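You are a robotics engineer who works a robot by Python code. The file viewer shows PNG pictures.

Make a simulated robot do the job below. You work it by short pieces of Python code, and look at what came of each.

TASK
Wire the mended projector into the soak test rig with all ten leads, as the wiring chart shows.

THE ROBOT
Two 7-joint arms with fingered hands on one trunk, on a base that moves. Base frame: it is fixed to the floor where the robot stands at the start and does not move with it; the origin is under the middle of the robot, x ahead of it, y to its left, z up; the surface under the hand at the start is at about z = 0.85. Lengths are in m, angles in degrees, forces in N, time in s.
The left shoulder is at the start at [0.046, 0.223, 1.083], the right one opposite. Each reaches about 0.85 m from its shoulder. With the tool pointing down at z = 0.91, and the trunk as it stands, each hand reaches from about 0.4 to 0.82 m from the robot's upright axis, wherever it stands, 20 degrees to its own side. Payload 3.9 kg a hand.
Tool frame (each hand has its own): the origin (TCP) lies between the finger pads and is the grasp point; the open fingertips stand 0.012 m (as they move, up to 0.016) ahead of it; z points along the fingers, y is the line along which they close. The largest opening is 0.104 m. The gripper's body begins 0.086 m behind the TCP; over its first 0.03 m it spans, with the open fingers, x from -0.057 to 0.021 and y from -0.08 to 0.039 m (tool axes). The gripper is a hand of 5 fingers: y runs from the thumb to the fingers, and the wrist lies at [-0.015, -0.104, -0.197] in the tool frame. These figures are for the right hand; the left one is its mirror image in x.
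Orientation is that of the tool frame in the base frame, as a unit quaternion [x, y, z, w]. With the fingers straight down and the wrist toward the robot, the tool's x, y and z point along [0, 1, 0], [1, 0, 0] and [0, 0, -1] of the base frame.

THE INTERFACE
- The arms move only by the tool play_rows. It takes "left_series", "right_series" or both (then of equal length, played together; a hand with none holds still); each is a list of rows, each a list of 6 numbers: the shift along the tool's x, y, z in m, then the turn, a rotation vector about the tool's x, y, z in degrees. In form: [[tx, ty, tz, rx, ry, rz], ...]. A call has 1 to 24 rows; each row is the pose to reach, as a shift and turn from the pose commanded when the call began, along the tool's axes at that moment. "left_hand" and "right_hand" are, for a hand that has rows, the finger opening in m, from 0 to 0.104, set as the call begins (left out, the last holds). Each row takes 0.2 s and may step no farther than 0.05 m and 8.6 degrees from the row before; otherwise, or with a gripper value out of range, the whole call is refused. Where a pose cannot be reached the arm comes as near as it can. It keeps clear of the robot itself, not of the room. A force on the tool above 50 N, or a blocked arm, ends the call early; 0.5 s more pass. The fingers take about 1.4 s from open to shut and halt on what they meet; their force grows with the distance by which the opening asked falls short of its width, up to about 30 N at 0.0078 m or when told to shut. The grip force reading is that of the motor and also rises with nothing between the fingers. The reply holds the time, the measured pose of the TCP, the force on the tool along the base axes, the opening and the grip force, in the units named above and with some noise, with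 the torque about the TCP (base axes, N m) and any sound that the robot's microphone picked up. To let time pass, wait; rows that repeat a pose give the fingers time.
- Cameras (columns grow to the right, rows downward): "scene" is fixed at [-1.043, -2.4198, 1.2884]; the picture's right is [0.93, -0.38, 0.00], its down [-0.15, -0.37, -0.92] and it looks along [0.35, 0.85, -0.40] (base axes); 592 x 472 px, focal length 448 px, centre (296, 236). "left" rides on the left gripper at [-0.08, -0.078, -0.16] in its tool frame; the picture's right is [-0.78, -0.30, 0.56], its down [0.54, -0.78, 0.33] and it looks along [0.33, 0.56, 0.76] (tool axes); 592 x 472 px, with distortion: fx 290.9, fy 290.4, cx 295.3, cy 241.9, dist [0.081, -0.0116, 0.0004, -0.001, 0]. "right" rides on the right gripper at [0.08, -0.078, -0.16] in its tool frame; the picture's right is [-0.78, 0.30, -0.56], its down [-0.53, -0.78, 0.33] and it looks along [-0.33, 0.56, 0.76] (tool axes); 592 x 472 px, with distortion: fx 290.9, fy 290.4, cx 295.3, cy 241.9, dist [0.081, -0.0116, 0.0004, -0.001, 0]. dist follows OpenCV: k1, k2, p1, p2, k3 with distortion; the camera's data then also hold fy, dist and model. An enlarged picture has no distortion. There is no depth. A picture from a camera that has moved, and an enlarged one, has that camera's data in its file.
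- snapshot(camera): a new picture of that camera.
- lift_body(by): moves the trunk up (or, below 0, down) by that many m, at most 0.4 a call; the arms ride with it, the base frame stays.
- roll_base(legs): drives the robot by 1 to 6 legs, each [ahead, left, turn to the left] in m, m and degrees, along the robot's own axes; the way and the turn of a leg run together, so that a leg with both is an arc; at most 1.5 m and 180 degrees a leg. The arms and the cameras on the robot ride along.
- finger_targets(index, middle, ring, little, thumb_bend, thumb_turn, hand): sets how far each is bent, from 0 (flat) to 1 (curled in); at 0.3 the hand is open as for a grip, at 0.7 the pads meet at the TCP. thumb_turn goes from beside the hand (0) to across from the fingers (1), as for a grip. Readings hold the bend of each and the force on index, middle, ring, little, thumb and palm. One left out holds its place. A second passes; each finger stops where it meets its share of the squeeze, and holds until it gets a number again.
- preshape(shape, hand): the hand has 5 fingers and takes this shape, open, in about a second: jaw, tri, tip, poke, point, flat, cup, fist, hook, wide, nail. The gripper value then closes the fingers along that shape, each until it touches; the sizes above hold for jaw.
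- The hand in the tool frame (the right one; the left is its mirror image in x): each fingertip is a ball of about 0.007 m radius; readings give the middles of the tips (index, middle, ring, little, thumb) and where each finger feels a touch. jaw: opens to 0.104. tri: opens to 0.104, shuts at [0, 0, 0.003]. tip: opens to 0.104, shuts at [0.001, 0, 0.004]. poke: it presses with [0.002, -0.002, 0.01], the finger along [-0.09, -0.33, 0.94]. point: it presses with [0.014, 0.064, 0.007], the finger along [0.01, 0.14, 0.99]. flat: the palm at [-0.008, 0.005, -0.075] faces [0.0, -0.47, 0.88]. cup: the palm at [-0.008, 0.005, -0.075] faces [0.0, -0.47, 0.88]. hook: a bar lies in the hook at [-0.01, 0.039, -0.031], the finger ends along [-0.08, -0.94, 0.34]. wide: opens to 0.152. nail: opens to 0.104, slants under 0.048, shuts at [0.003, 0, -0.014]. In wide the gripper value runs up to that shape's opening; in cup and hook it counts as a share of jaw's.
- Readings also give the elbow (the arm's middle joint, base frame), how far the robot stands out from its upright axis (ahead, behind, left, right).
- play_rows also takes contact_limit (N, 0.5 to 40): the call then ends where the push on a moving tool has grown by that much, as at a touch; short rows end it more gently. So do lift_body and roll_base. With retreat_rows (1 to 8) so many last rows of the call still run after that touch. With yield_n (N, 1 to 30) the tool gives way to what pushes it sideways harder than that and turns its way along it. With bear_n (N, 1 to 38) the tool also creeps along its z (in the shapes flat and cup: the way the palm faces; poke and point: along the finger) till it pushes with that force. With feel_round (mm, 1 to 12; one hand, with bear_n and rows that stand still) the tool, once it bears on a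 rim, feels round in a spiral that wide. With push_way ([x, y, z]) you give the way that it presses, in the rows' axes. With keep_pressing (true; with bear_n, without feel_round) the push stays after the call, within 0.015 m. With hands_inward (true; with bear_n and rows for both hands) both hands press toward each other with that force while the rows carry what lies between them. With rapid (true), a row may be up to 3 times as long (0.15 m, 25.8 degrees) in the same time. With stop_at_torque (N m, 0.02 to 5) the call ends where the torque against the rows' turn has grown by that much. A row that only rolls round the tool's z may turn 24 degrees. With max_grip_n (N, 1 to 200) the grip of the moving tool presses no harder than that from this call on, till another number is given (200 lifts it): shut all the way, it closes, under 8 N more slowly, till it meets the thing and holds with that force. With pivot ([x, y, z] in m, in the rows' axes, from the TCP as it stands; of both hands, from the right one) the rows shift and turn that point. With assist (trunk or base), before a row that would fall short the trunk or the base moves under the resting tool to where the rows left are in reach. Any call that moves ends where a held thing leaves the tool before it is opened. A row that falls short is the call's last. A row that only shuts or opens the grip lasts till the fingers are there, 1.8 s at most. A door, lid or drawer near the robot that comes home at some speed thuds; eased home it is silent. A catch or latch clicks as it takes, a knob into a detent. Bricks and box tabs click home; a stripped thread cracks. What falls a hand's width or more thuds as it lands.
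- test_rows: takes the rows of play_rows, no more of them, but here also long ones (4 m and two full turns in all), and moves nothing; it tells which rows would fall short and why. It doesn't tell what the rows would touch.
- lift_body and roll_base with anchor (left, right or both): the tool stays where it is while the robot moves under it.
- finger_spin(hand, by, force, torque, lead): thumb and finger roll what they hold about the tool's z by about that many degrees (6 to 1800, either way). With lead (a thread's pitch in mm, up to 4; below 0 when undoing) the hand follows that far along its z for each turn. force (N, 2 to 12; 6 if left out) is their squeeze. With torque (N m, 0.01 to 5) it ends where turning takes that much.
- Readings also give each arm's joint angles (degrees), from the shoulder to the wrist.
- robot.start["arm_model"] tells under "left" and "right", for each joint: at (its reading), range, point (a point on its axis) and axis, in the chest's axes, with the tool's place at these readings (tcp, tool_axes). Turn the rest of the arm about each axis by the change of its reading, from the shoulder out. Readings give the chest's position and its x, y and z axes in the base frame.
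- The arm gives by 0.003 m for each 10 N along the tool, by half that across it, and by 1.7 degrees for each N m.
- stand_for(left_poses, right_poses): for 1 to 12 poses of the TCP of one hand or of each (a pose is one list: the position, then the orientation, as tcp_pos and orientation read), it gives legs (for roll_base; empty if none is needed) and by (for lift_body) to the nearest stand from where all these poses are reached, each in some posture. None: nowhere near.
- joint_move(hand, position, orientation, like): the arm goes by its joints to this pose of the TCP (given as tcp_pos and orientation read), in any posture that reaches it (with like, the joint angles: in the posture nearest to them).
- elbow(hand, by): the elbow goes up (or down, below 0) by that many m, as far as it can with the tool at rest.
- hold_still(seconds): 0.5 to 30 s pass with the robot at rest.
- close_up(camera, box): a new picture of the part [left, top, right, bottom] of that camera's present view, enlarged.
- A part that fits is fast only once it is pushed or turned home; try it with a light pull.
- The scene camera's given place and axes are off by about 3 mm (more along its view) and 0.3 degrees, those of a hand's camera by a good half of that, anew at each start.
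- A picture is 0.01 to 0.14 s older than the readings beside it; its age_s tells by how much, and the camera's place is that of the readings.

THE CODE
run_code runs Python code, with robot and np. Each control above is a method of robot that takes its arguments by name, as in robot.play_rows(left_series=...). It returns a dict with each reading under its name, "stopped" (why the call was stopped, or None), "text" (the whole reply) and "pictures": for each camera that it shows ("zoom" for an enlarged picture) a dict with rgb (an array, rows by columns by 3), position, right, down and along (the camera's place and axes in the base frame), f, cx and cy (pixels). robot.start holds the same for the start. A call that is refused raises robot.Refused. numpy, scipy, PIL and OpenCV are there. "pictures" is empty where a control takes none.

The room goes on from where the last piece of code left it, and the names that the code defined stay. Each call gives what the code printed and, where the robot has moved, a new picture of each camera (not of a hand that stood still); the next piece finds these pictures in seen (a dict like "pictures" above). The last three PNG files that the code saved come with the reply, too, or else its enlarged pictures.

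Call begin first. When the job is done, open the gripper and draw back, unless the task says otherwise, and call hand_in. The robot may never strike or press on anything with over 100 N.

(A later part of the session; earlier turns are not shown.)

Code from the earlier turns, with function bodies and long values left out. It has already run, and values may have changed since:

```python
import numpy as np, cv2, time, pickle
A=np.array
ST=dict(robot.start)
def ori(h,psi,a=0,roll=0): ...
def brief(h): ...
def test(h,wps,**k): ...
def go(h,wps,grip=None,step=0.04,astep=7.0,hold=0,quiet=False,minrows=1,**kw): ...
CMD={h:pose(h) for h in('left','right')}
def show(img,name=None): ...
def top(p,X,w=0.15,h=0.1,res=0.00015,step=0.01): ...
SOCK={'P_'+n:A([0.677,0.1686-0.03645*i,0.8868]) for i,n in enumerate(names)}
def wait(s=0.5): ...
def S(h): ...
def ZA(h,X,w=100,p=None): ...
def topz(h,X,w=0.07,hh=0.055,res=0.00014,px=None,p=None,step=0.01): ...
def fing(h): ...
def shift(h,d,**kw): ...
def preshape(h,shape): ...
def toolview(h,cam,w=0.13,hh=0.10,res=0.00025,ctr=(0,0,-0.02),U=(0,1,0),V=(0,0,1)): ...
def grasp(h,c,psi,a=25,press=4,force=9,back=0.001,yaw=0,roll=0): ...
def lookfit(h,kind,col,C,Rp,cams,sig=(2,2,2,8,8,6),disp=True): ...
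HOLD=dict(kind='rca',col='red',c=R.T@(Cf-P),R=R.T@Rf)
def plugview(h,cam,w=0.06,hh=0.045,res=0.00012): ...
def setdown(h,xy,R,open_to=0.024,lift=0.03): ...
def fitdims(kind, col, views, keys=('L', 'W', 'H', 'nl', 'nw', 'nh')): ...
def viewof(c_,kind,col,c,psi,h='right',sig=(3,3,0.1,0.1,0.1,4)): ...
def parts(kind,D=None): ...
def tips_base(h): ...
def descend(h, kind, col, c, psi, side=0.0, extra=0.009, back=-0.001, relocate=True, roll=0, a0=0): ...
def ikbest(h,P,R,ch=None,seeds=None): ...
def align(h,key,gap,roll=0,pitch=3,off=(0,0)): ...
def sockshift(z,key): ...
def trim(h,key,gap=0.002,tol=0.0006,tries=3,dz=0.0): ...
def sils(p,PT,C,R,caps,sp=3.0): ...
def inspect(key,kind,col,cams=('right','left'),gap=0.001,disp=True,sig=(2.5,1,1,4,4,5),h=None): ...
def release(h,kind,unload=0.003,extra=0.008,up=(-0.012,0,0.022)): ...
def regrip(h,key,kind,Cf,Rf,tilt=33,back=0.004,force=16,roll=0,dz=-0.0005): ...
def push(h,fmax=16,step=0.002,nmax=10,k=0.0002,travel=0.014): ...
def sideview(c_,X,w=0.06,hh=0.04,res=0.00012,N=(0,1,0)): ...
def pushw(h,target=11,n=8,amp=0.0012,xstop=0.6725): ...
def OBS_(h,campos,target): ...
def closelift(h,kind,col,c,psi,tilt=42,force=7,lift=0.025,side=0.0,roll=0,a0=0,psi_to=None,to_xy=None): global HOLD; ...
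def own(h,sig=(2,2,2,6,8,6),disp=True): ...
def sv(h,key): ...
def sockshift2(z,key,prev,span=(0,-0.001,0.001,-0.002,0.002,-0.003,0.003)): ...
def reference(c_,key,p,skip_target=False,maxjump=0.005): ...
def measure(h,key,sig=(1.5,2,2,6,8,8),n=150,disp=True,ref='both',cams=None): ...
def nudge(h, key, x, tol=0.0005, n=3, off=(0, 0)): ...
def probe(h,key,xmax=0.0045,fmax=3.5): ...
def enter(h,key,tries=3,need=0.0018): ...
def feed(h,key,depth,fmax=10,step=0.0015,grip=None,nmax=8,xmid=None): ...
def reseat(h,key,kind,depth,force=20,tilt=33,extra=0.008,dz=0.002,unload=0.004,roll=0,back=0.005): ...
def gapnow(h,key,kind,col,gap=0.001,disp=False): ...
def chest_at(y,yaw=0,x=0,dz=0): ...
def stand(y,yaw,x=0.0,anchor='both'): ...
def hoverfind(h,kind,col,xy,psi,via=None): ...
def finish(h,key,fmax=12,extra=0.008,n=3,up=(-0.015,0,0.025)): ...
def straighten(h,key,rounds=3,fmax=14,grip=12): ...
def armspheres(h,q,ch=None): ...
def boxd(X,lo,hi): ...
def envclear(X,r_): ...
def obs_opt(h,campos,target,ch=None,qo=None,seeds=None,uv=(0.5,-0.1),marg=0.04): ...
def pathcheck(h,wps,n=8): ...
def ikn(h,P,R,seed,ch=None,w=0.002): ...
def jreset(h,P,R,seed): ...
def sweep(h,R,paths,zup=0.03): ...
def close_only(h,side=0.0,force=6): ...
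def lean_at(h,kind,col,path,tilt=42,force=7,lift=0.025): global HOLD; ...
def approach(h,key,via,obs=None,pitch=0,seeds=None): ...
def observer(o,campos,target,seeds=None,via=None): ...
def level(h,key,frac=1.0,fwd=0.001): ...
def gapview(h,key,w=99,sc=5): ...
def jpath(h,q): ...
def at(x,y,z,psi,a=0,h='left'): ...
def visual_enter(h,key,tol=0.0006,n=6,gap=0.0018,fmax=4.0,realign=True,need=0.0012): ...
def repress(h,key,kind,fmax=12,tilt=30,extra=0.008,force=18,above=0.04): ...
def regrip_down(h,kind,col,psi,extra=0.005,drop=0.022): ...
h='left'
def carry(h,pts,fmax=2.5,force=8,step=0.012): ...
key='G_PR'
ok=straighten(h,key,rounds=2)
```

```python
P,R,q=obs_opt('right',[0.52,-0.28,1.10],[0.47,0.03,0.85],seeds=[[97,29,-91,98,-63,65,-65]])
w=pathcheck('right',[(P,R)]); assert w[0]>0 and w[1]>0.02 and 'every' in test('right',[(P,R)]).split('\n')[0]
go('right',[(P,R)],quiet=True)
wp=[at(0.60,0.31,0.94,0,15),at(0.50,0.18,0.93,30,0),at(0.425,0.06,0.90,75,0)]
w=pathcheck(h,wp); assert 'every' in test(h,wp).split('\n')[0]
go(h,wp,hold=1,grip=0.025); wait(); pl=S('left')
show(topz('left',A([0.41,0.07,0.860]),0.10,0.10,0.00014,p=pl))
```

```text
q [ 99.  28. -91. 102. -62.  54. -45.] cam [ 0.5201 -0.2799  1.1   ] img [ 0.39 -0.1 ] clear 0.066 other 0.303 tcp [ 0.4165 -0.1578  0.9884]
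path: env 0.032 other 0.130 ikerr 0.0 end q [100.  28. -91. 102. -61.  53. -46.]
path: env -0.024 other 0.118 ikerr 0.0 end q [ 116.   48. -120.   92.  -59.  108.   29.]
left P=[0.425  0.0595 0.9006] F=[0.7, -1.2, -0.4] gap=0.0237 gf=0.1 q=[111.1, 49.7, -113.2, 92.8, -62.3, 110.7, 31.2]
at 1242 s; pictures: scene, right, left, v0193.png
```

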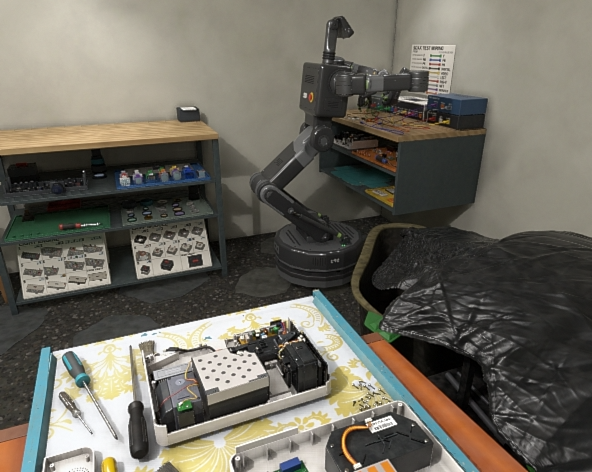

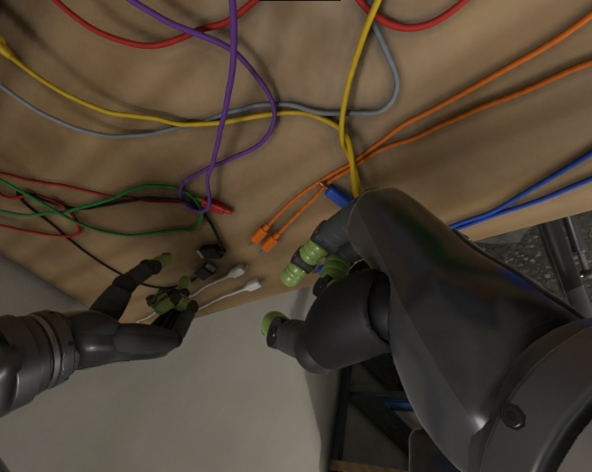

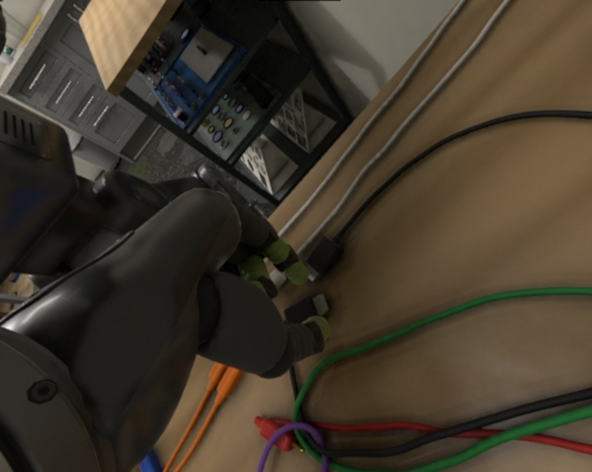

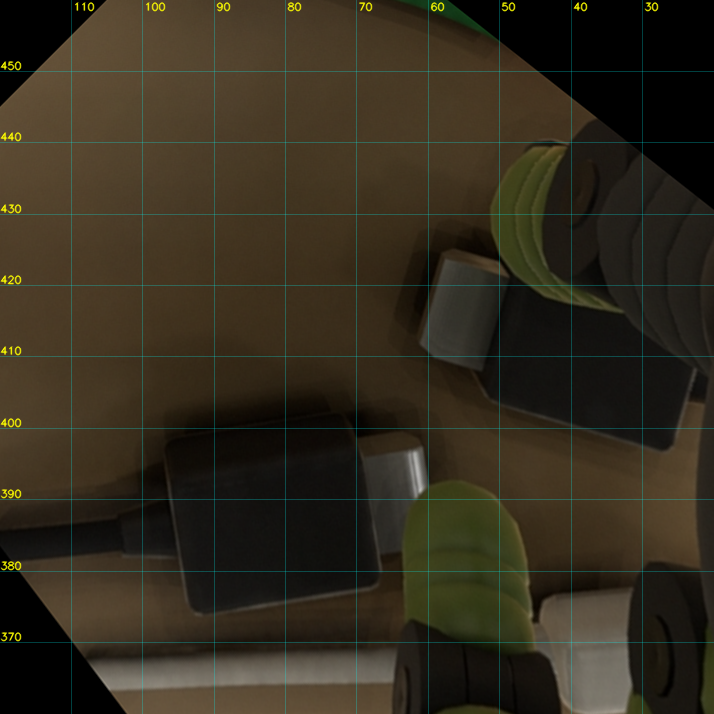

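```python
c,psi,ok=descend(h,'hdmi','black',A([0.411,0.038]),74,side=0.0,extra=0.006,back=0.002); print(ok); fing(h)
assert ok
close_only(h,force=9)
ims=[]
for p in [(0.45,0.06,0.895,65),(0.51,0.085,0.905,50)]:
    carry(h,[p],force=9); pr=S('right'); ims.append(ZA('right',A([0.49,0.02,0.865]),170,pr)['rgb'])
show(np.hstack(ims))
```

```text
plug at [0.407 0.036 0.857] [73.7  0.1  0.4] 56.0
down: index z 0.8581 thumb z 0.8590 [[-0.0027, 0.0217, 0.0114], None, None, None, None] xy err [-0.411   0.8552]
True
tips tool [0.0004 0.02   0.004 ] [ 0.0001 -0.0208  0.0031] base [0.3866 0.038  0.8581] [0.4258 0.0269 0.859 ]
touch [[-0.0027, 0.0217, 0.0114], None, None, None, None] ff [0.7, 0.0, 0.0, 0.0, 0.0, 0.0] gap 0.0244 F [0.5, -0.2, 0.9]
tips tool [-0.0005  0.016   0.0033] [ 0.0002 -0.0142  0.0028] base [0.3908 0.0373 0.8587] [0.4196 0.0282 0.8592]
touch [[-0.0014, 0.0132, 0.0062], None, None, None, [0.0005, -0.0109, 0.0048]] ff [5.3, 0.0, 0.0, 0.0, 5.1, 0.0] gap 0.0169 F [0.2, 0.3, 2.8]
tips tool [0.0007 0.015  0.0039] [ 0.0002 -0.0142  0.0028] base [0.3907 0.0354 0.8833] [0.4189 0.0277 0.8844]
touch [[-0.0017, 0.011, 0.004], None, None, None, [-0.0003, -0.0093, 0.0034]] ff [8.1, 0.0, 0.1, 0.1, 8.1, 0.0] gap 0.0165 F [0.0, -0.6, 0.1]
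(0.45, 0.06, 0.895, 65) [-0.1, -0.4, 0.6] 8.1 0.0165 [109.4, 46.1, -111.7, 88.6, -67.8, 113.6, 20.9]
(0.51, 0.085, 0.905, 50) [0.0, -0.5, -0.4] 8.1 0.0165 [109.5, 40.3, -113.1, 75.7, -78.6, 116.3, -3.5]
at 1252 s; pictures: scene, left, v0194.png
```

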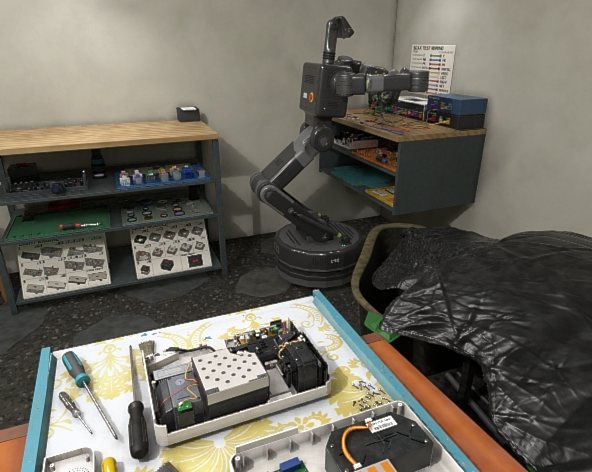

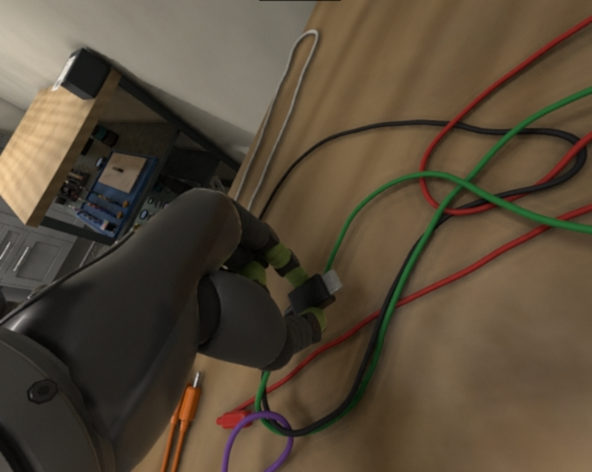

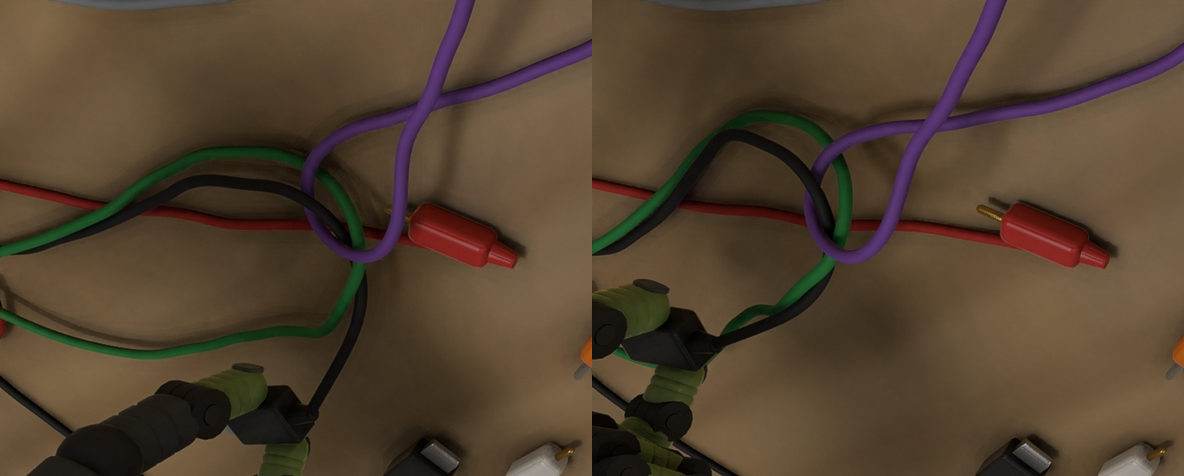

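```python
ims=[]
for p in [(0.57,0.10,0.90,30),(0.622,0.105,0.885,8)]:
    carry(h,[p],force=9); pr=S('right'); ims.append(ZA('right',A([0.55,0.05,0.865]),170,pr)['rgb'])
show(np.hstack(ims))
```

```text
(0.57, 0.1, 0.9, 30) [-0.4, 0.3, 0.4] 8.1 0.0165 [108.5, 35.0, -115.3, 66.1, -90.9, 110.9, -29.7]
(0.622, 0.105, 0.885, 8) [0.2, -0.2, -0.2] 8.0 0.0165 [109.3, 31.1, -122.6, 61.4, -96.1, 97.0, -51.0]
at 1256 s; pictures: scene, left, v0195.png
```

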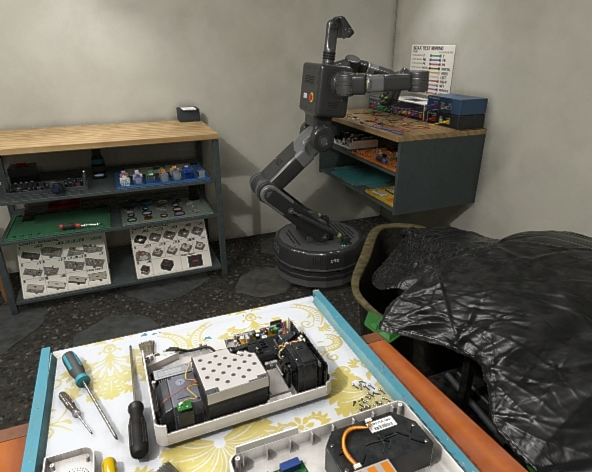

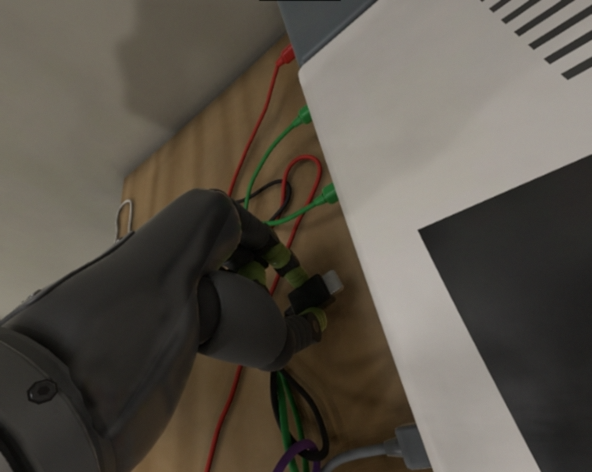

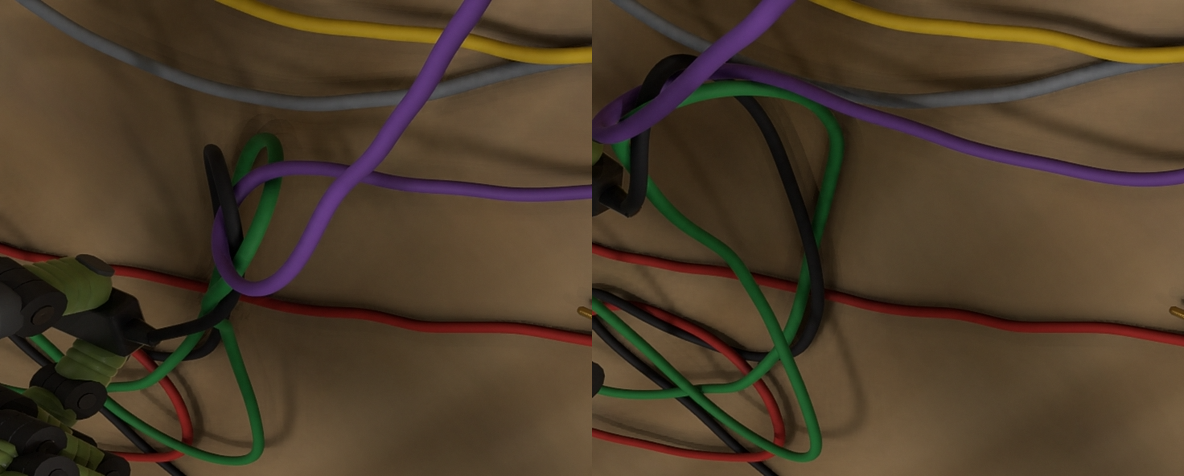

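```python
pr=S('right'); show(ZA('right',A([0.58,0.06,0.875]),230,pr)['rgb']); show(pr['rgb'])
```

```text
at 1256 s; pictures: v0196.png, v0197.png
```

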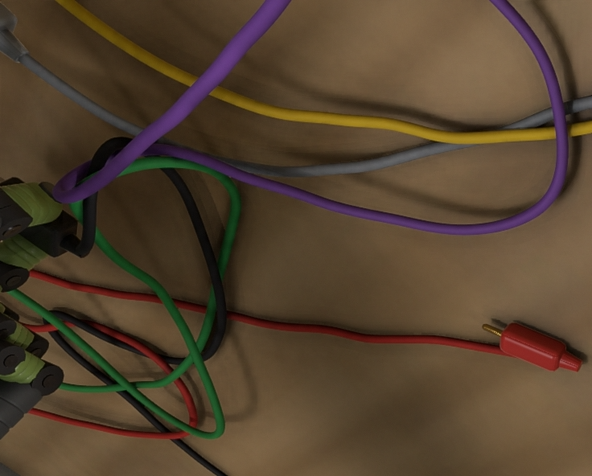

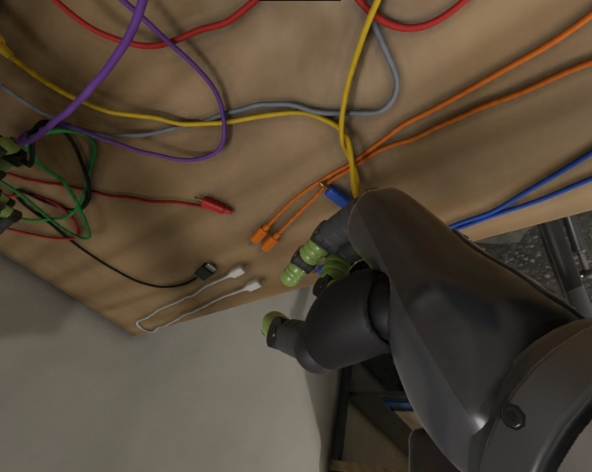

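```python
key='P_DIGITAL'
lean_at(h,'hdmi','black',[((0.622,0.108,0.878),5)],tilt=45,force=11); wait(); own(h); print(brief(h),ST['left_elbow'])
P,R,q=obs_opt('right',[0.62,-0.27,1.08],SOCK[key]+[-0.02,0,0],qo=A([100,42,-110,85,-128,90,-25.]),seeds=[[85.6, -5, -86.7, 68.0, -64.6, 42.7, -57.4]])
w=pathcheck('right',[(P,R)]); assert w[0]>0 and w[1]>0.02 and 'every' in test('right',[(P,R)]).split('\n')[0]
go('right',[(P,R)],quiet=True,hold=1)
```

```text
left P=[0.6214 0.106  0.8702] F=[0.5, -0.5, 0.3] gap=0.0165 gf=8.4 q=[108.2, 32.1, -123.1, 63.1, -97.7, 94.3, -51.9]
tips tool [0.0007 0.015  0.0039] [-0.0002 -0.0144  0.0026] base [0.6194 0.1209 0.8663] [0.6229 0.0917 0.8676]
touch [[-0.0012, 0.0109, 0.0037], None, None, None, [-0.0008, -0.0088, 0.0035]] ff [8.0, 0.0, 0.0, 0.0, 8.2, 0.0] gap 0.0165 F [0.5, -0.5, 0.3]
down (array([0.6195, 0.1231, 0.8583]), array([0.623 , 0.0941, 0.859 ]))
after lean F [-0.1, 0.2, 3.4] [3.7, 0.0, 0.0, 0.1, 3.8, 0.0]
tips tool [0.0001 0.0141 0.004 ] [-0.0003 -0.0154  0.0029] base [0.6212 0.1215 0.8864] [0.6233 0.0921 0.8874]
touch [[0.0, 0.0099, 0.0038], None, None, None, [-0.0002, -0.0107, 0.0026]] ff [10.7, 0.0, 0.0, 0.0, 10.9, 0.0] gap 0.0145 F [0.1, -1.1, -1.2]
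in hand: pinch in plug frame mm [-1.2  0.2  3.3] ypr [ 7.6 22.9  0.1] rel tilt 22.0 49.8
left P=[0.6196 0.1073 0.8892] F=[-0.2, -0.2, 0.1] gap=0.0145 gf=11.2 q=[107.9, 47.4, -124.0, 101.2, -138.4, 88.5, -0.7] [0.3053, 0.2023, 1.1501]
q [ 94.  15. -90.  75. -64.  52. -51.] cam [ 0.6199 -0.2701  1.08  ] img [ 0.52 -0.07] clear 0.045 other 0.040 tcp [ 0.5462 -0.1262  0.9706]
path: env 0.045 other 0.051 ikerr 0.0 end q [ 95.  15. -91.  75. -63.  51. -52.]
at 1265 s; pictures: scene, right, left, v0198.png
```

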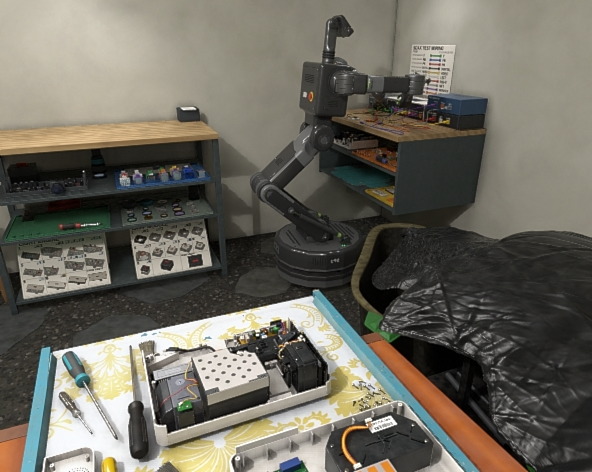

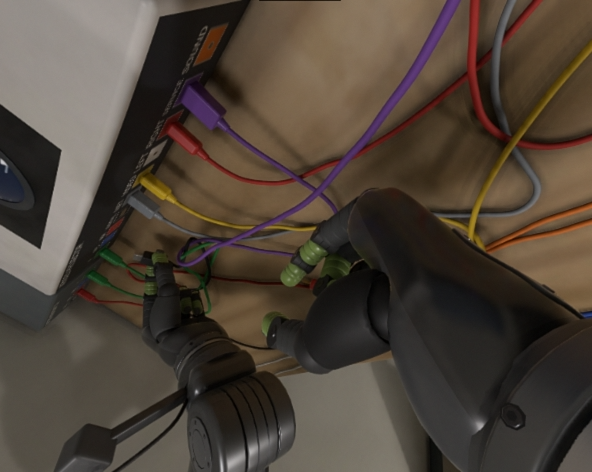

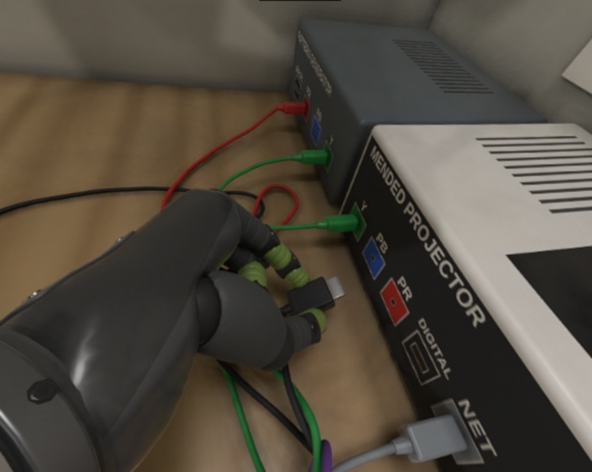

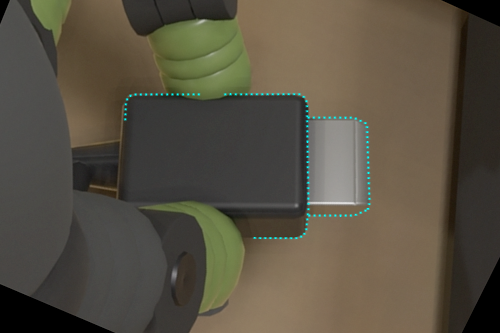

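```python
P,R,q=obs_opt('right',[0.55,-0.29,1.05],SOCK[key]+[-0.02,0,0],qo=A([100,42,-110,85,-128,90,-25.]))
w=pathcheck('right',[(P,R)]); assert w[0]>0 and w[1]>0.02 and 'every' in test('right',[(P,R)]).split('\n')[0]
go('right',[(P,R)],quiet=True,hold=1)
approach(h,key,via=[(SOCK[key]+[-0.032,0.02,0.003],2)],obs=None,pitch=1)
```

```text
q [ 90.  25. -92.  96. -72.  36. -43.] cam [ 0.5502 -0.29    1.05  ] img [ 0.6  -0.22] clear 0.025 other 0.063 tcp [ 0.484  -0.1309  0.9584]
path: env 0.025 other 0.049 ikerr 0.0 end q [ 90.  25. -92.  96. -71.  36. -43.]
left P=[0.6385 0.0586 0.8879] F=[0.1, 0.1, -0.1] gap=0.0145 gf=11.3 q=[110.9, 38.1, -120.3, 85.7, -115.3, 86.2, -30.2]
tips tool [0.0001 0.0141 0.004 ] [-0.0003 -0.0154  0.0029] base [0.6407 0.0725 0.8839] [0.639  0.0431 0.8856]
touch [[0.0005, 0.0103, 0.0044], None, None, None, [0.0002, -0.0101, 0.0031]] ff [10.8, 0.1, 0.1, 0.0, 10.8, 0.0] gap 0.0145 F [0.1, 0.1, -0.1]
tip-sock [-17.33  -2.39  -0.63] ypr [-1.6  1.3 -1. ] score 136 moved [ 2.9  0.4 -0.4] shifts [[2.0, -0.6, -0.0], [0.9, -0.9, -1.6]]
servo err mm [-0.24 -0.2  -0.09] F [-0.4, 0.2, 0.2]
tip-sock [-9.43  0.22  0.55] ypr [0.  1.2 0.6] score 134 moved [-0.4  0.5  0.6] shifts [[1.3, -0.8, -0.2], [0.9, -1.0, -1.6]]
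at 1270 s; pictures: scene, right, left, v0199.png
```

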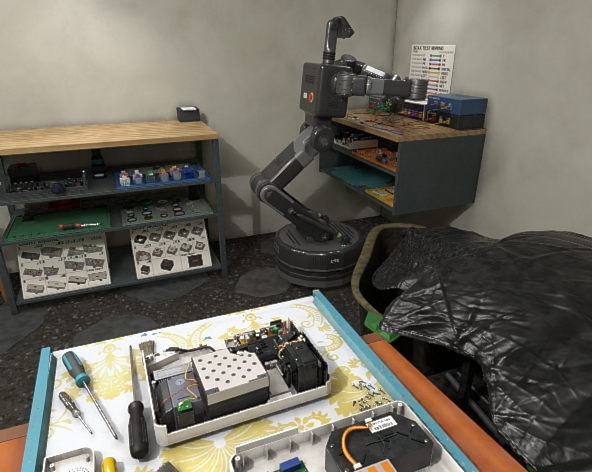

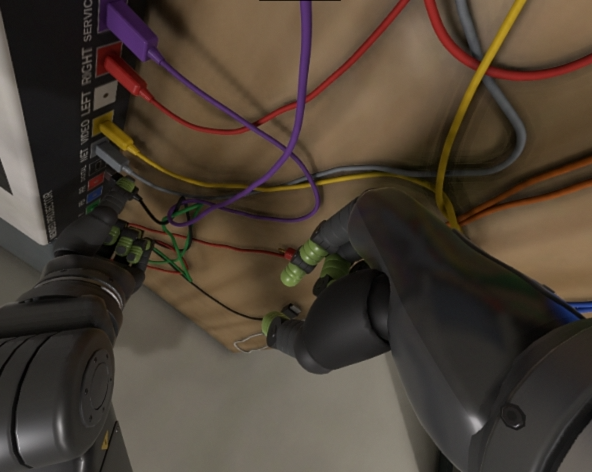

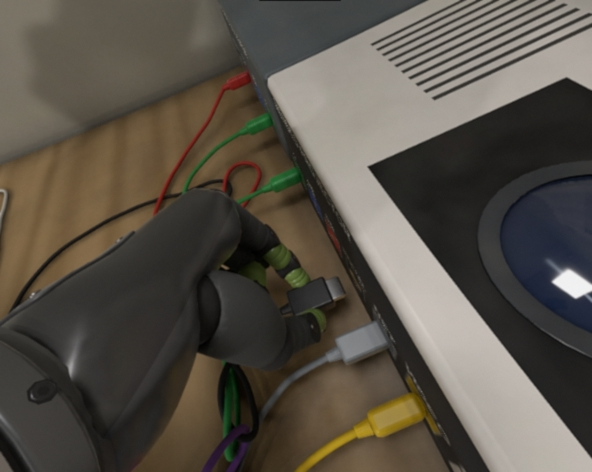

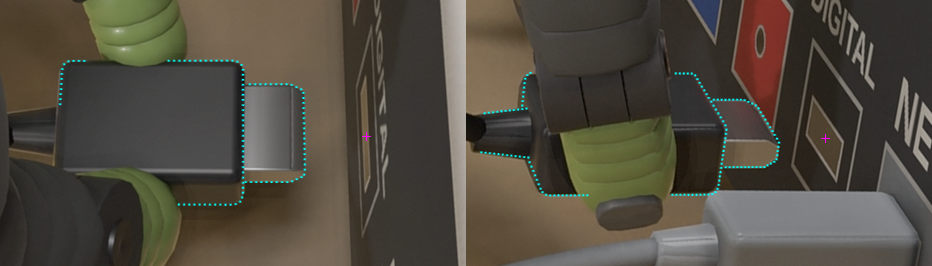

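```python
print(visual_enter(h,key))
```

```text
tip-sock [-9.42  0.26  0.52] ypr [-0.   1.2  0.8] score 134 moved [ 0.   0.1 -0. ] shifts [[1.3, -0.8, -0.2], [0.9, -1.0, -1.6]]
tip-sock [-1.33 -0.53 -0.31] ypr [-0.2  0.8 -0.4] score 110 moved [ 0.2 -0.6 -0.7] shifts [[0.5, -1.1, -0.5], [1.0, -1.0, -1.6]]
  probe [ 1.2 -0.9  1.2] F [-0.1  0.  -0.8]
  probe [ 1.6 -1.   0.7] F [-0.9 -0.1  0.3]
  probe [ 1.7 -0.5 -1.3] F [-2.2  0.   0. ]
  probe [2.9 0.5 0.4] F [-3.5  0.9  1. ]
  probe [ 4.   0.7 -0.6] F [-6.5  0.3  0.6]
left keeps old shift
tip-sock [ 1.55 -0.82  0.32] ypr [0.3 0.9 1.1] score 75 moved [-2.4 -1.7  0.9] shifts [[0.5, -1.1, -0.5], [1.0, -0.9, -1.5]]
True
at 1274 s; pictures: scene, left, v0200.png
```

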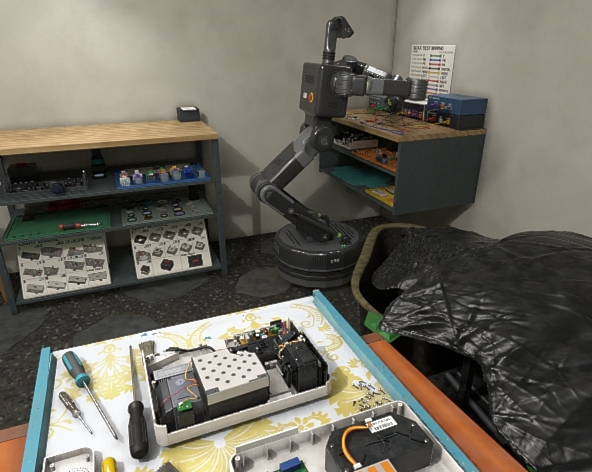

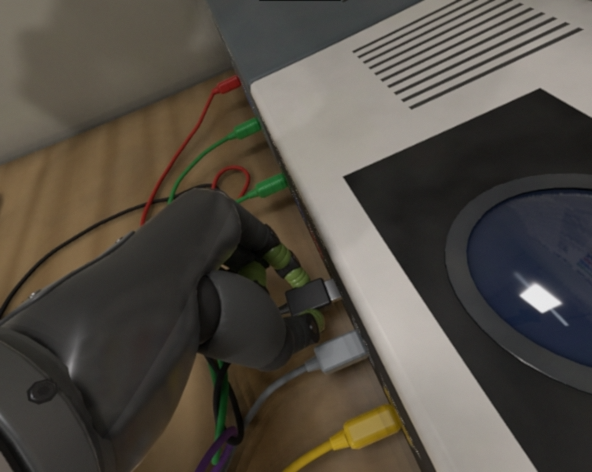

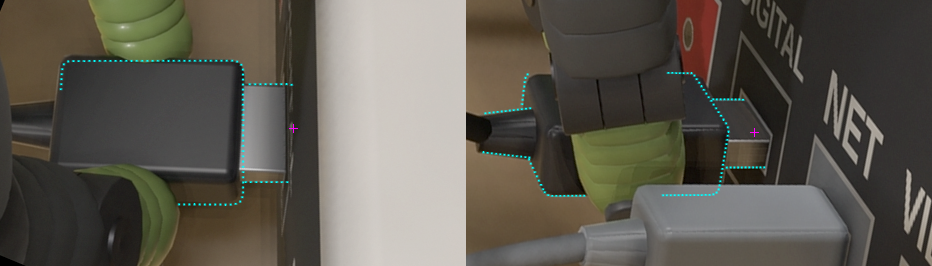

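```python
feed(h,key,0.012,grip=15,fmax=11.5); measure(h,key,sig=(2,1,1,3,3,3),disp=True)
```

```text
feed [3.  0.1 1. ] F [-7.5  0.1  1.2] ff 14.3 [] 
  feed [2.4 1.3 1.8] F [-9.3  2.   0.6] ff 14.4 [] 
  feed [4.1 1.5 0.4] F [-11.4   1.1   0.7] ff 15.0 [] 
  feed [ 6.2 -1.5  0.3] F [-10.1   0.    1.4] ff 14.4 [] 
  feed [ 7.  -1.8  0.7] F [-11.   -1.4   1.9] ff 14.1 [] 
  feed [ 7.5 -1.7  0.8] F [-13.9  -1.6   1.9] ff 13.9 [] 
left keeps old shift
tip-sock [8.23 0.24 0.99] ypr [ 0.7  0.7 -1.6] score 51 moved [0.7 1.8 0.1] shifts [[0.5, -1.1, -0.5], [1.5, -1.7, -2.3]]
at 1278 s; pictures: scene, left, v0201.png
```

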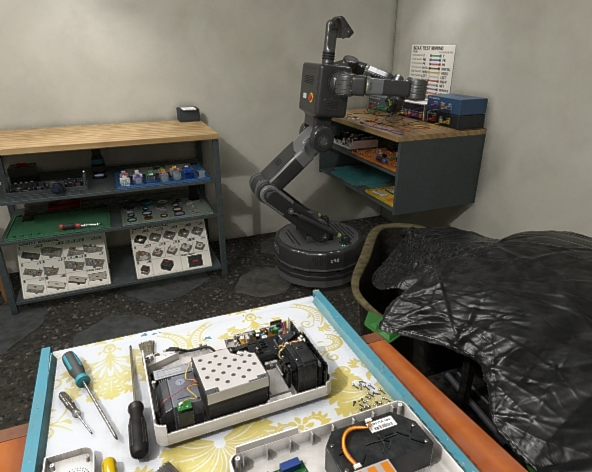

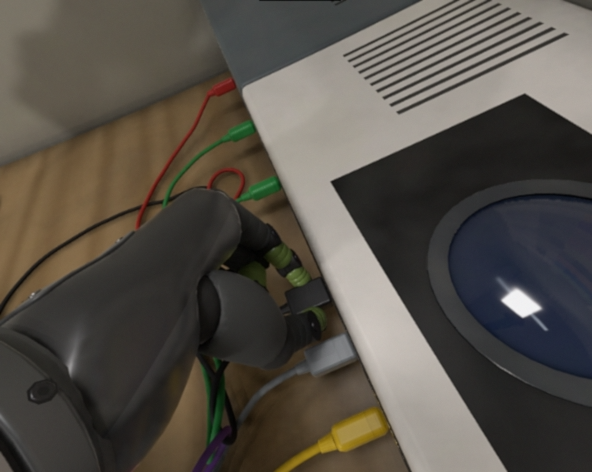

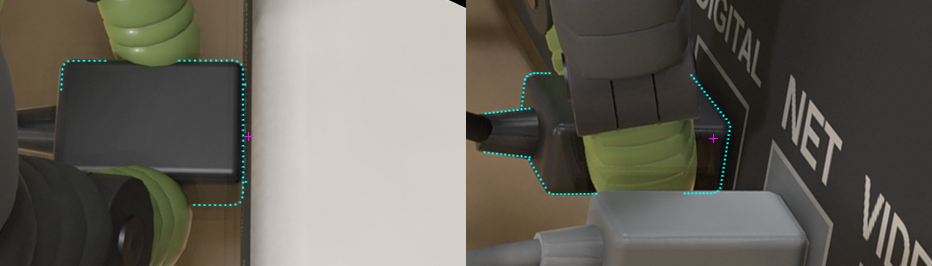

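```python
finish(h,key,fmax=13,extra=0.005,up=(-0.008,0,0.028))
go(h,[(A([0.654,0.065,0.93]),ori(h,0,21))],astep=4,quiet=True,hold=1); wait()
show(np.hstack([gapview('left',k,sc=3) for k in ('P_DIGITAL','P_NET','P_Y')]))
```

```text
F before opening [-5.8, 0.1, 2.3]
P_DIGITAL front-sock mm [-0.93 -0.33  0.76] [-0.2  0.9 -4.9] 91 shifts [[0.8, -1.7, -0.8], [1.0, -1.2, -2.0]]
P_DIGITAL cam [ 0.672  -0.0131  1.1033] px/mm in crop 22.7
P_NET cam [ 0.672  -0.0131  1.1033] px/mm in crop 23.7
P_Y cam [ 0.672  -0.0131  1.1033] px/mm in crop 18.2
at 1284 s; pictures: scene, left, v0202.png, v0203.png
```

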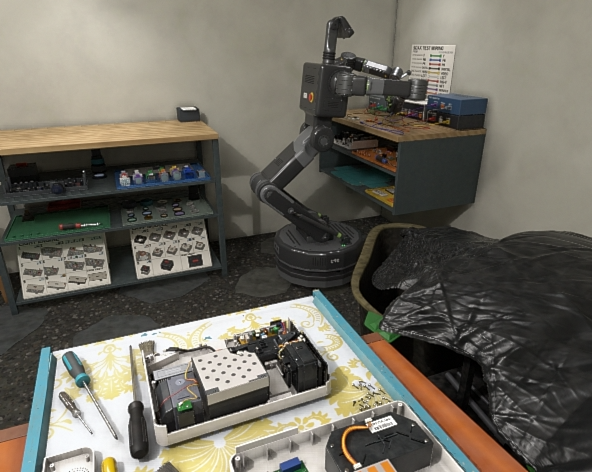

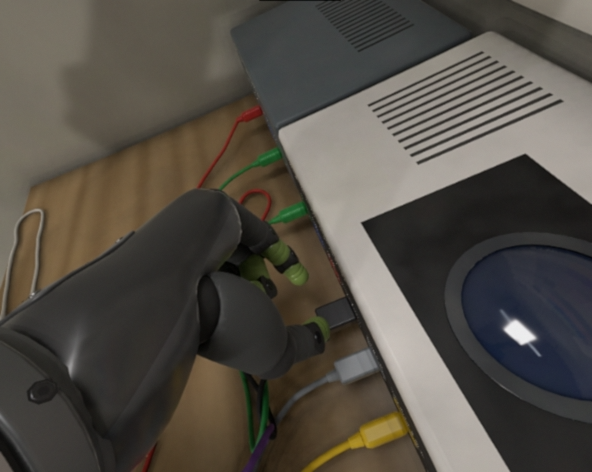

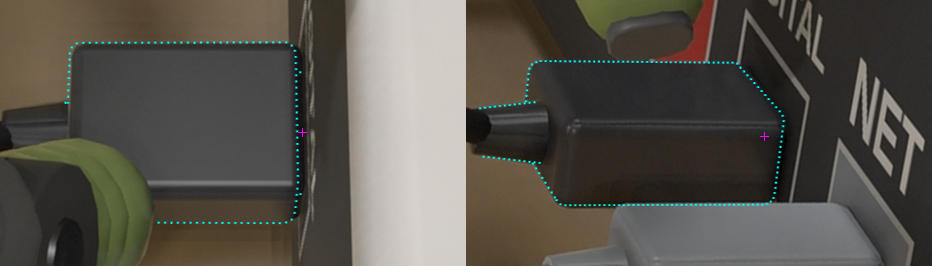

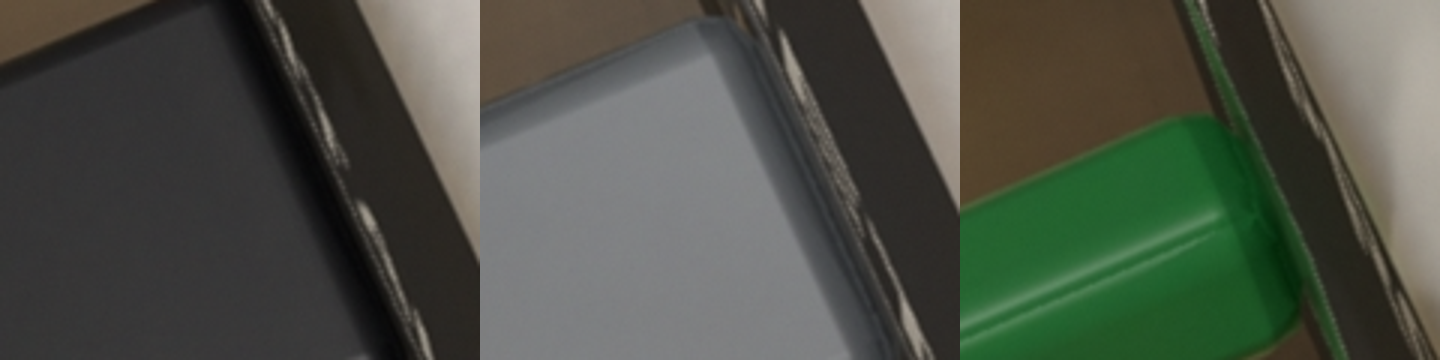

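```python
wp=[at(0.61,0.16,0.96,0,15),at(0.58,0.32,0.98,0,10)]
w=pathcheck(h,wp); assert 'every' in test(h,wp).split('\n')[0]
go(h,wp,quiet=True)
P,R,q=obs_opt('right',[0.52,-0.08,1.17],[0.52,0.10,0.85],seeds=[[97,-15,-90,69,-70,63,-85]])
w=pathcheck('right',[(P,R)]); assert w[0]>0 and w[1]>0.02 and 'every' in test('right',[(P,R)]).split('\n')[0]
go('right',[(P,R)],quiet=True,hold=1); wait(); pr=S('right')
show(top(pr,A([0.50,0.12,0.853]),0.62,0.40,0.00055,0.05))
```

```text
path: env -0.026 other 0.113 ikerr 0.0 end q [ 126.   62. -123.   74. -114.   88.  -73.]
q [112.  -4. -96.  76. -72.  61. -52.] cam [ 0.5199 -0.0801  1.1699] img [ 0.31 -0.08] clear 0.088 other 0.204 tcp [ 0.4563 -0.0204  0.9953]
path: env 0.034 other 0.204 ikerr 0.0 end q [112.  -4. -96.  76. -73.  61. -52.]
at 1289 s; pictures: scene, right, left, v0204.png
```

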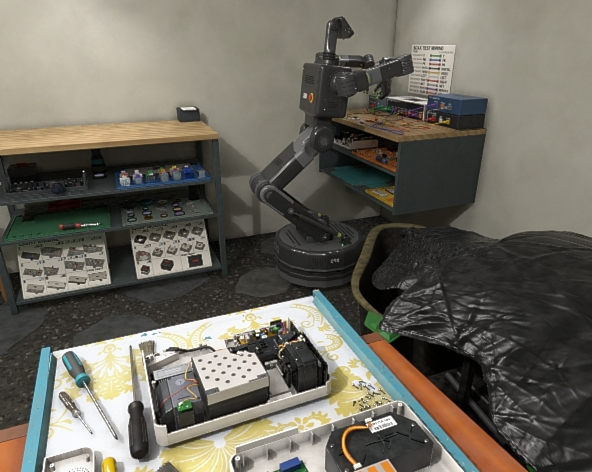

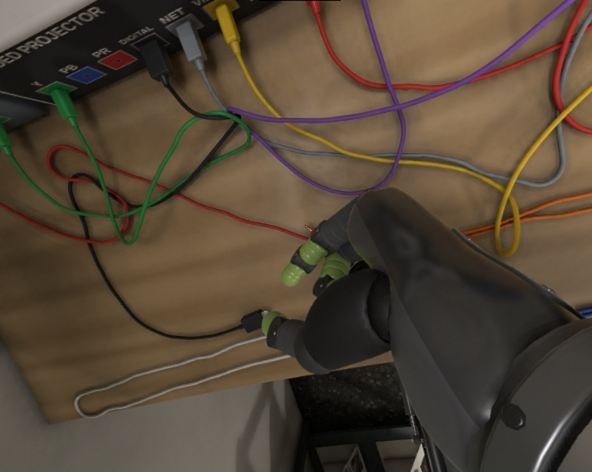

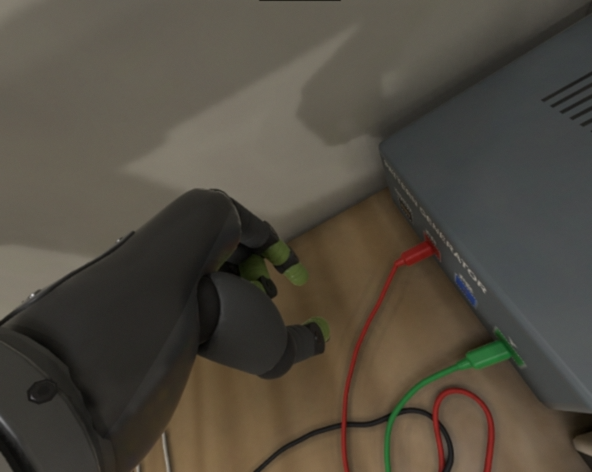

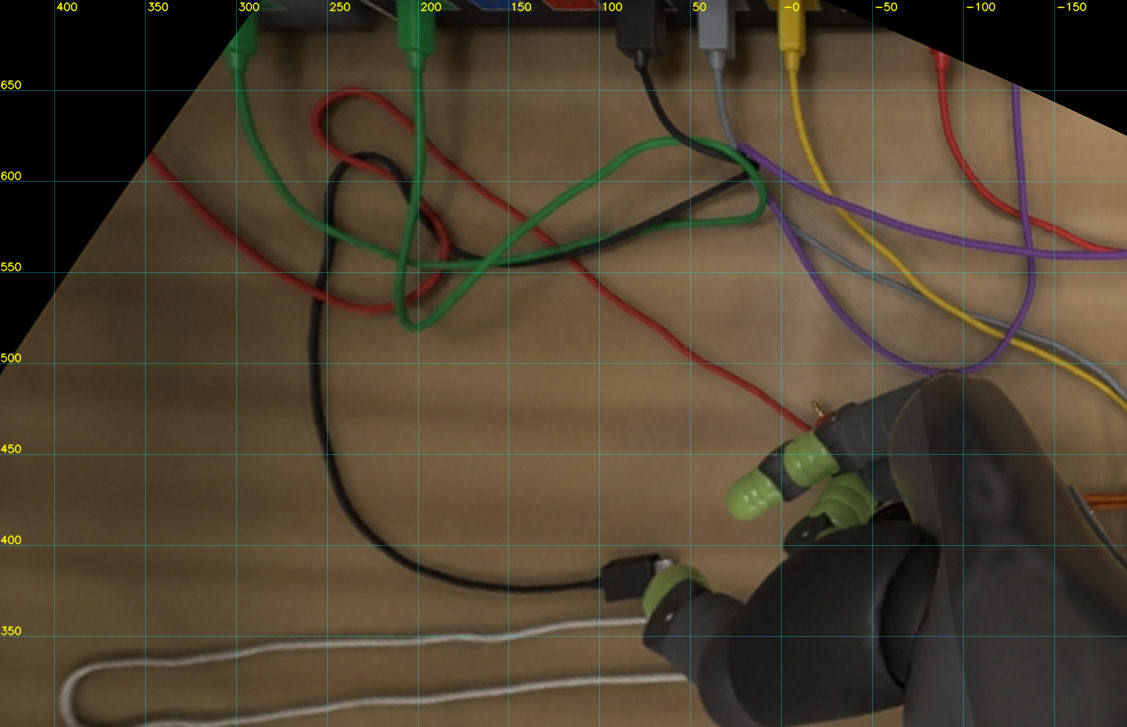

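```python
wp=[(A([0.44,-0.26,1.0]),CMD['right'][1])]; w=pathcheck('right',wp); assert w[0]>0 and 'every' in test('right',wp).split('\n')[0]
go('right',wp,quiet=True)
via=[at(0.50,0.24,0.95,-30,0),at(0.42,0.12,0.925,-75,0)]
w=pathcheck(h,via+[at(0.387,0.083,0.89,-82)]); assert w[1]>0.01
c,psi=hoverfind(h,'hdmi','black',(0.387,0.083),-82,via=via); print(ST['left_elbow'])
```

```text
path: env 0.090 other 0.236 ikerr 0.0 end q [111.  36. -95. 105. -72.  65. -63.]
path: env -0.007 other 0.228 ikerr 0.0 end q [ 132.   93. -129.  142. -127.   74. -112.]
left P=[0.386  0.087  0.8941] F=[0.6, 0.3, -0.9] gap=0.0257 gf=0.1 q=[125.3, 93.5, -122.4, 142.2, -127.1, 73.5, -112.9]
plug at [0.3823 0.0784 0.8569] [-80.4  -1.3  -0.3] 45.1
[0.088, 0.3173, 1.0962]
at 1294 s; pictures: scene, right, left, v0205.png
```

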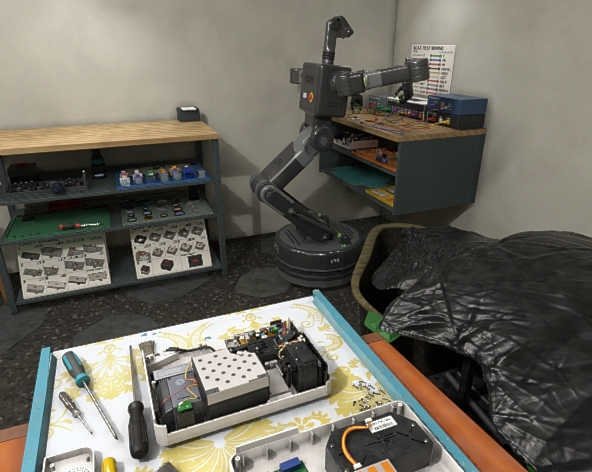

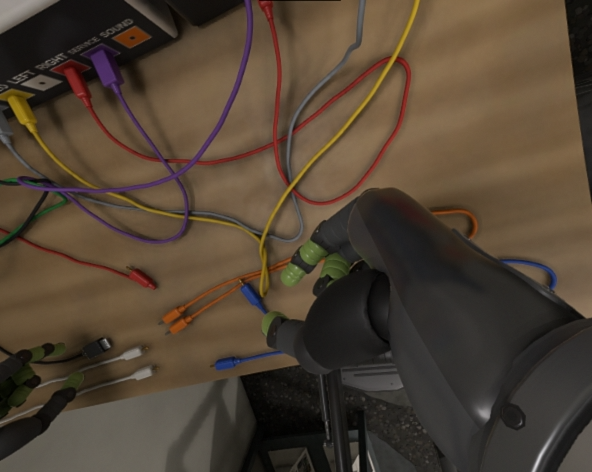

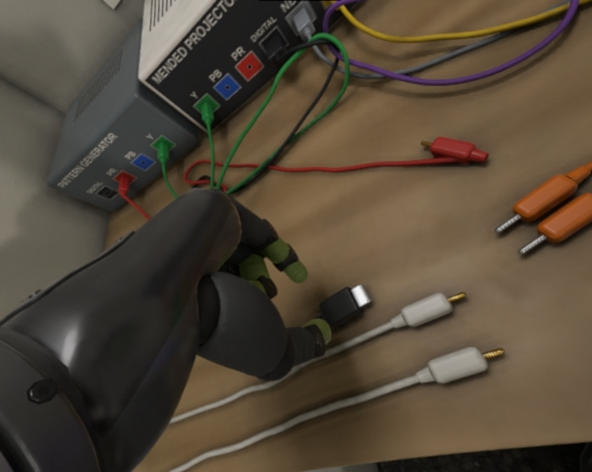

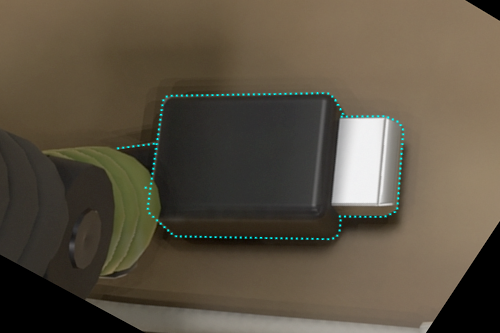

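```python
c,psi,ok=descend(h,'hdmi','black',c,psi,side=0.001,extra=0.005,back=0.002); print(ok); fing(h)
assert ok
close_only(h,side=0.001,force=8)
carry(h,[(0.42,0.12,0.895,-72),(0.46,0.22,0.895,-50),(0.50,0.32,0.895,-25),(0.55,0.385,0.89,-5)],force=8); wait(); print(ST['left_elbow'])
```

```text
plug at [0.3824 0.0775 0.857 ] [-80.   -0.   -0.1] 43.2
down: index z 0.8597 thumb z 0.8622 None xy err [ 0.0857 -0.1929]
False
tips tool [0.     0.0191 0.0053] [ 0.0009 -0.02    0.0029] base [0.4022 0.0831 0.8597] [0.3635 0.0773 0.8622]
touch None ff [0.0, 0.1, 0.0, 0.0, 0.1, 0.0] gap 0.0229 F [-0.2, 0.7, 1.8]
Traceback (most recent call last):
  File "code208", line 2, in <module>
    assert ok
           ^^
AssertionError
at 1298 s; pictures: scene, left, 2653_zoom.png
```

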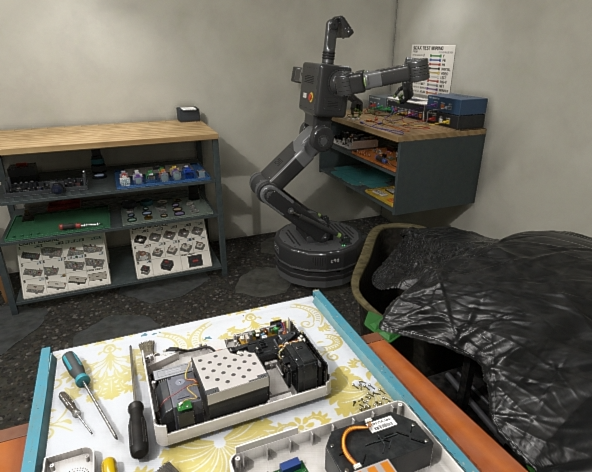

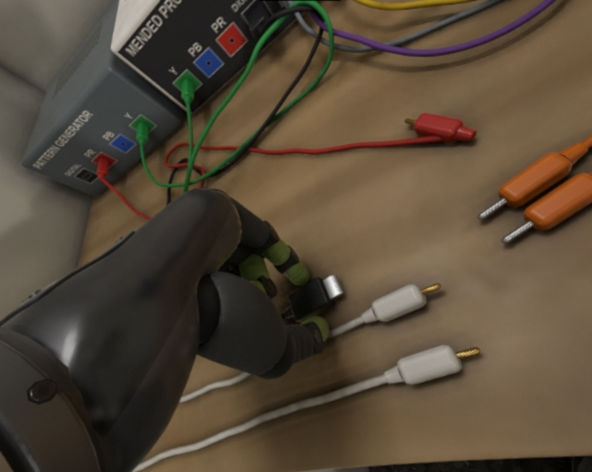

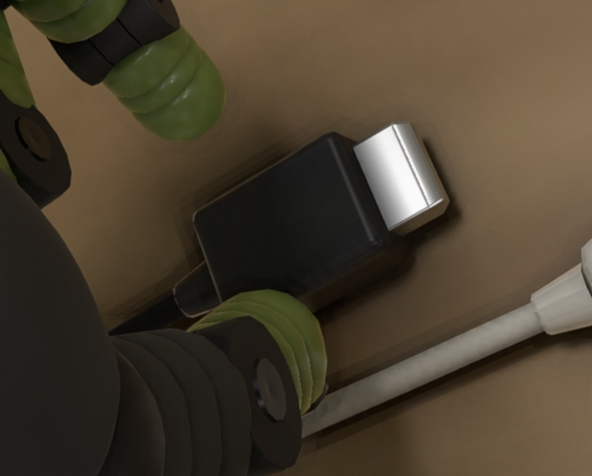

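```python
R=CMD[h][1]
shift(h,A([0,0,0.001]),hold=1,quiet=True); shift(h,R[:,1]*0.006,hold=2,quiet=True)
r=shift(h,[0,0,-0.007],step=0.002,contact_limit=3.0,quiet=True); fing(h)
zi,zt=[t[2] for t in tips_base(h)]; assert max(zi,zt)<0.8612
close_only(h,side=0.0,force=8)
carry(h,[(0.42,0.12,0.895,-72),(0.46,0.22,0.895,-50),(0.50,0.32,0.895,-25),(0.55,0.385,0.89,-5)],force=8); wait(); print(ST['left_elbow'])
```

```text
tips tool [0.0003 0.0192 0.0037] [ 0.0001 -0.02    0.0033] base [0.4081 0.0843 0.8581] [0.3695 0.0774 0.8585]
touch None ff [0.0, 0.0, 0.0, 0.0, 0.0, 0.0] gap 0.0276 F [0.4, -0.6, 1.2]
tips tool [-0.0003  0.0144  0.0034] [ 0.0001 -0.0168  0.0027] base [0.4027 0.0843 0.8593] [0.3719 0.0793 0.86  ]
touch [[-0.0012, 0.0117, 0.0062], None, None, None, [-0.0001, -0.0109, 0.0024]] ff [5.6, 0.0, 0.1, 0.1, 4.7, 0.0] gap 0.0134 F [-0.8, -0.4, 2.5]
tips tool [-0.0003  0.0144  0.0034] [-0.0009 -0.0157  0.0027] base [0.4031 0.0843 0.8825] [0.3736 0.0785 0.8832]
touch [[0.0003, 0.0089, 0.004], None, None, None, [-0.0006, -0.0112, 0.0032]] ff [8.4, 0.1, 0.0, 0.0, 8.4, 0.0] gap 0.0133 F [-0.2, -0.3, -0.1]
(0.42, 0.12, 0.895, -72) [-0.6, -0.1, 0.6] 8.4 0.0133 [122.2, 90.7, -118.2, 134.5, -126.6, 75.7, -108.2]
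(0.46, 0.22, 0.895, -50) [0.1, 0.2, -0.4] 8.4 0.0133 [119.1, 89.2, -115.2, 118.6, -127.1, 79.3, -101.6]
(0.5, 0.32, 0.895, -25) [-0.4, 1.1, -0.2] 8.4 0.0133 [115.1, 81.9, -113.0, 95.6, -124.9, 82.6, -93.0]
(0.55, 0.385, 0.89, -5) [-0.2, -0.3, -0.3] 8.6 0.0138 [108.6, 67.4, -112.2, 66.4, -118.9, 82.4, -87.5]
[0.2213, 0.2735, 1.1334]
at 1313 s; pictures: scene, left
```

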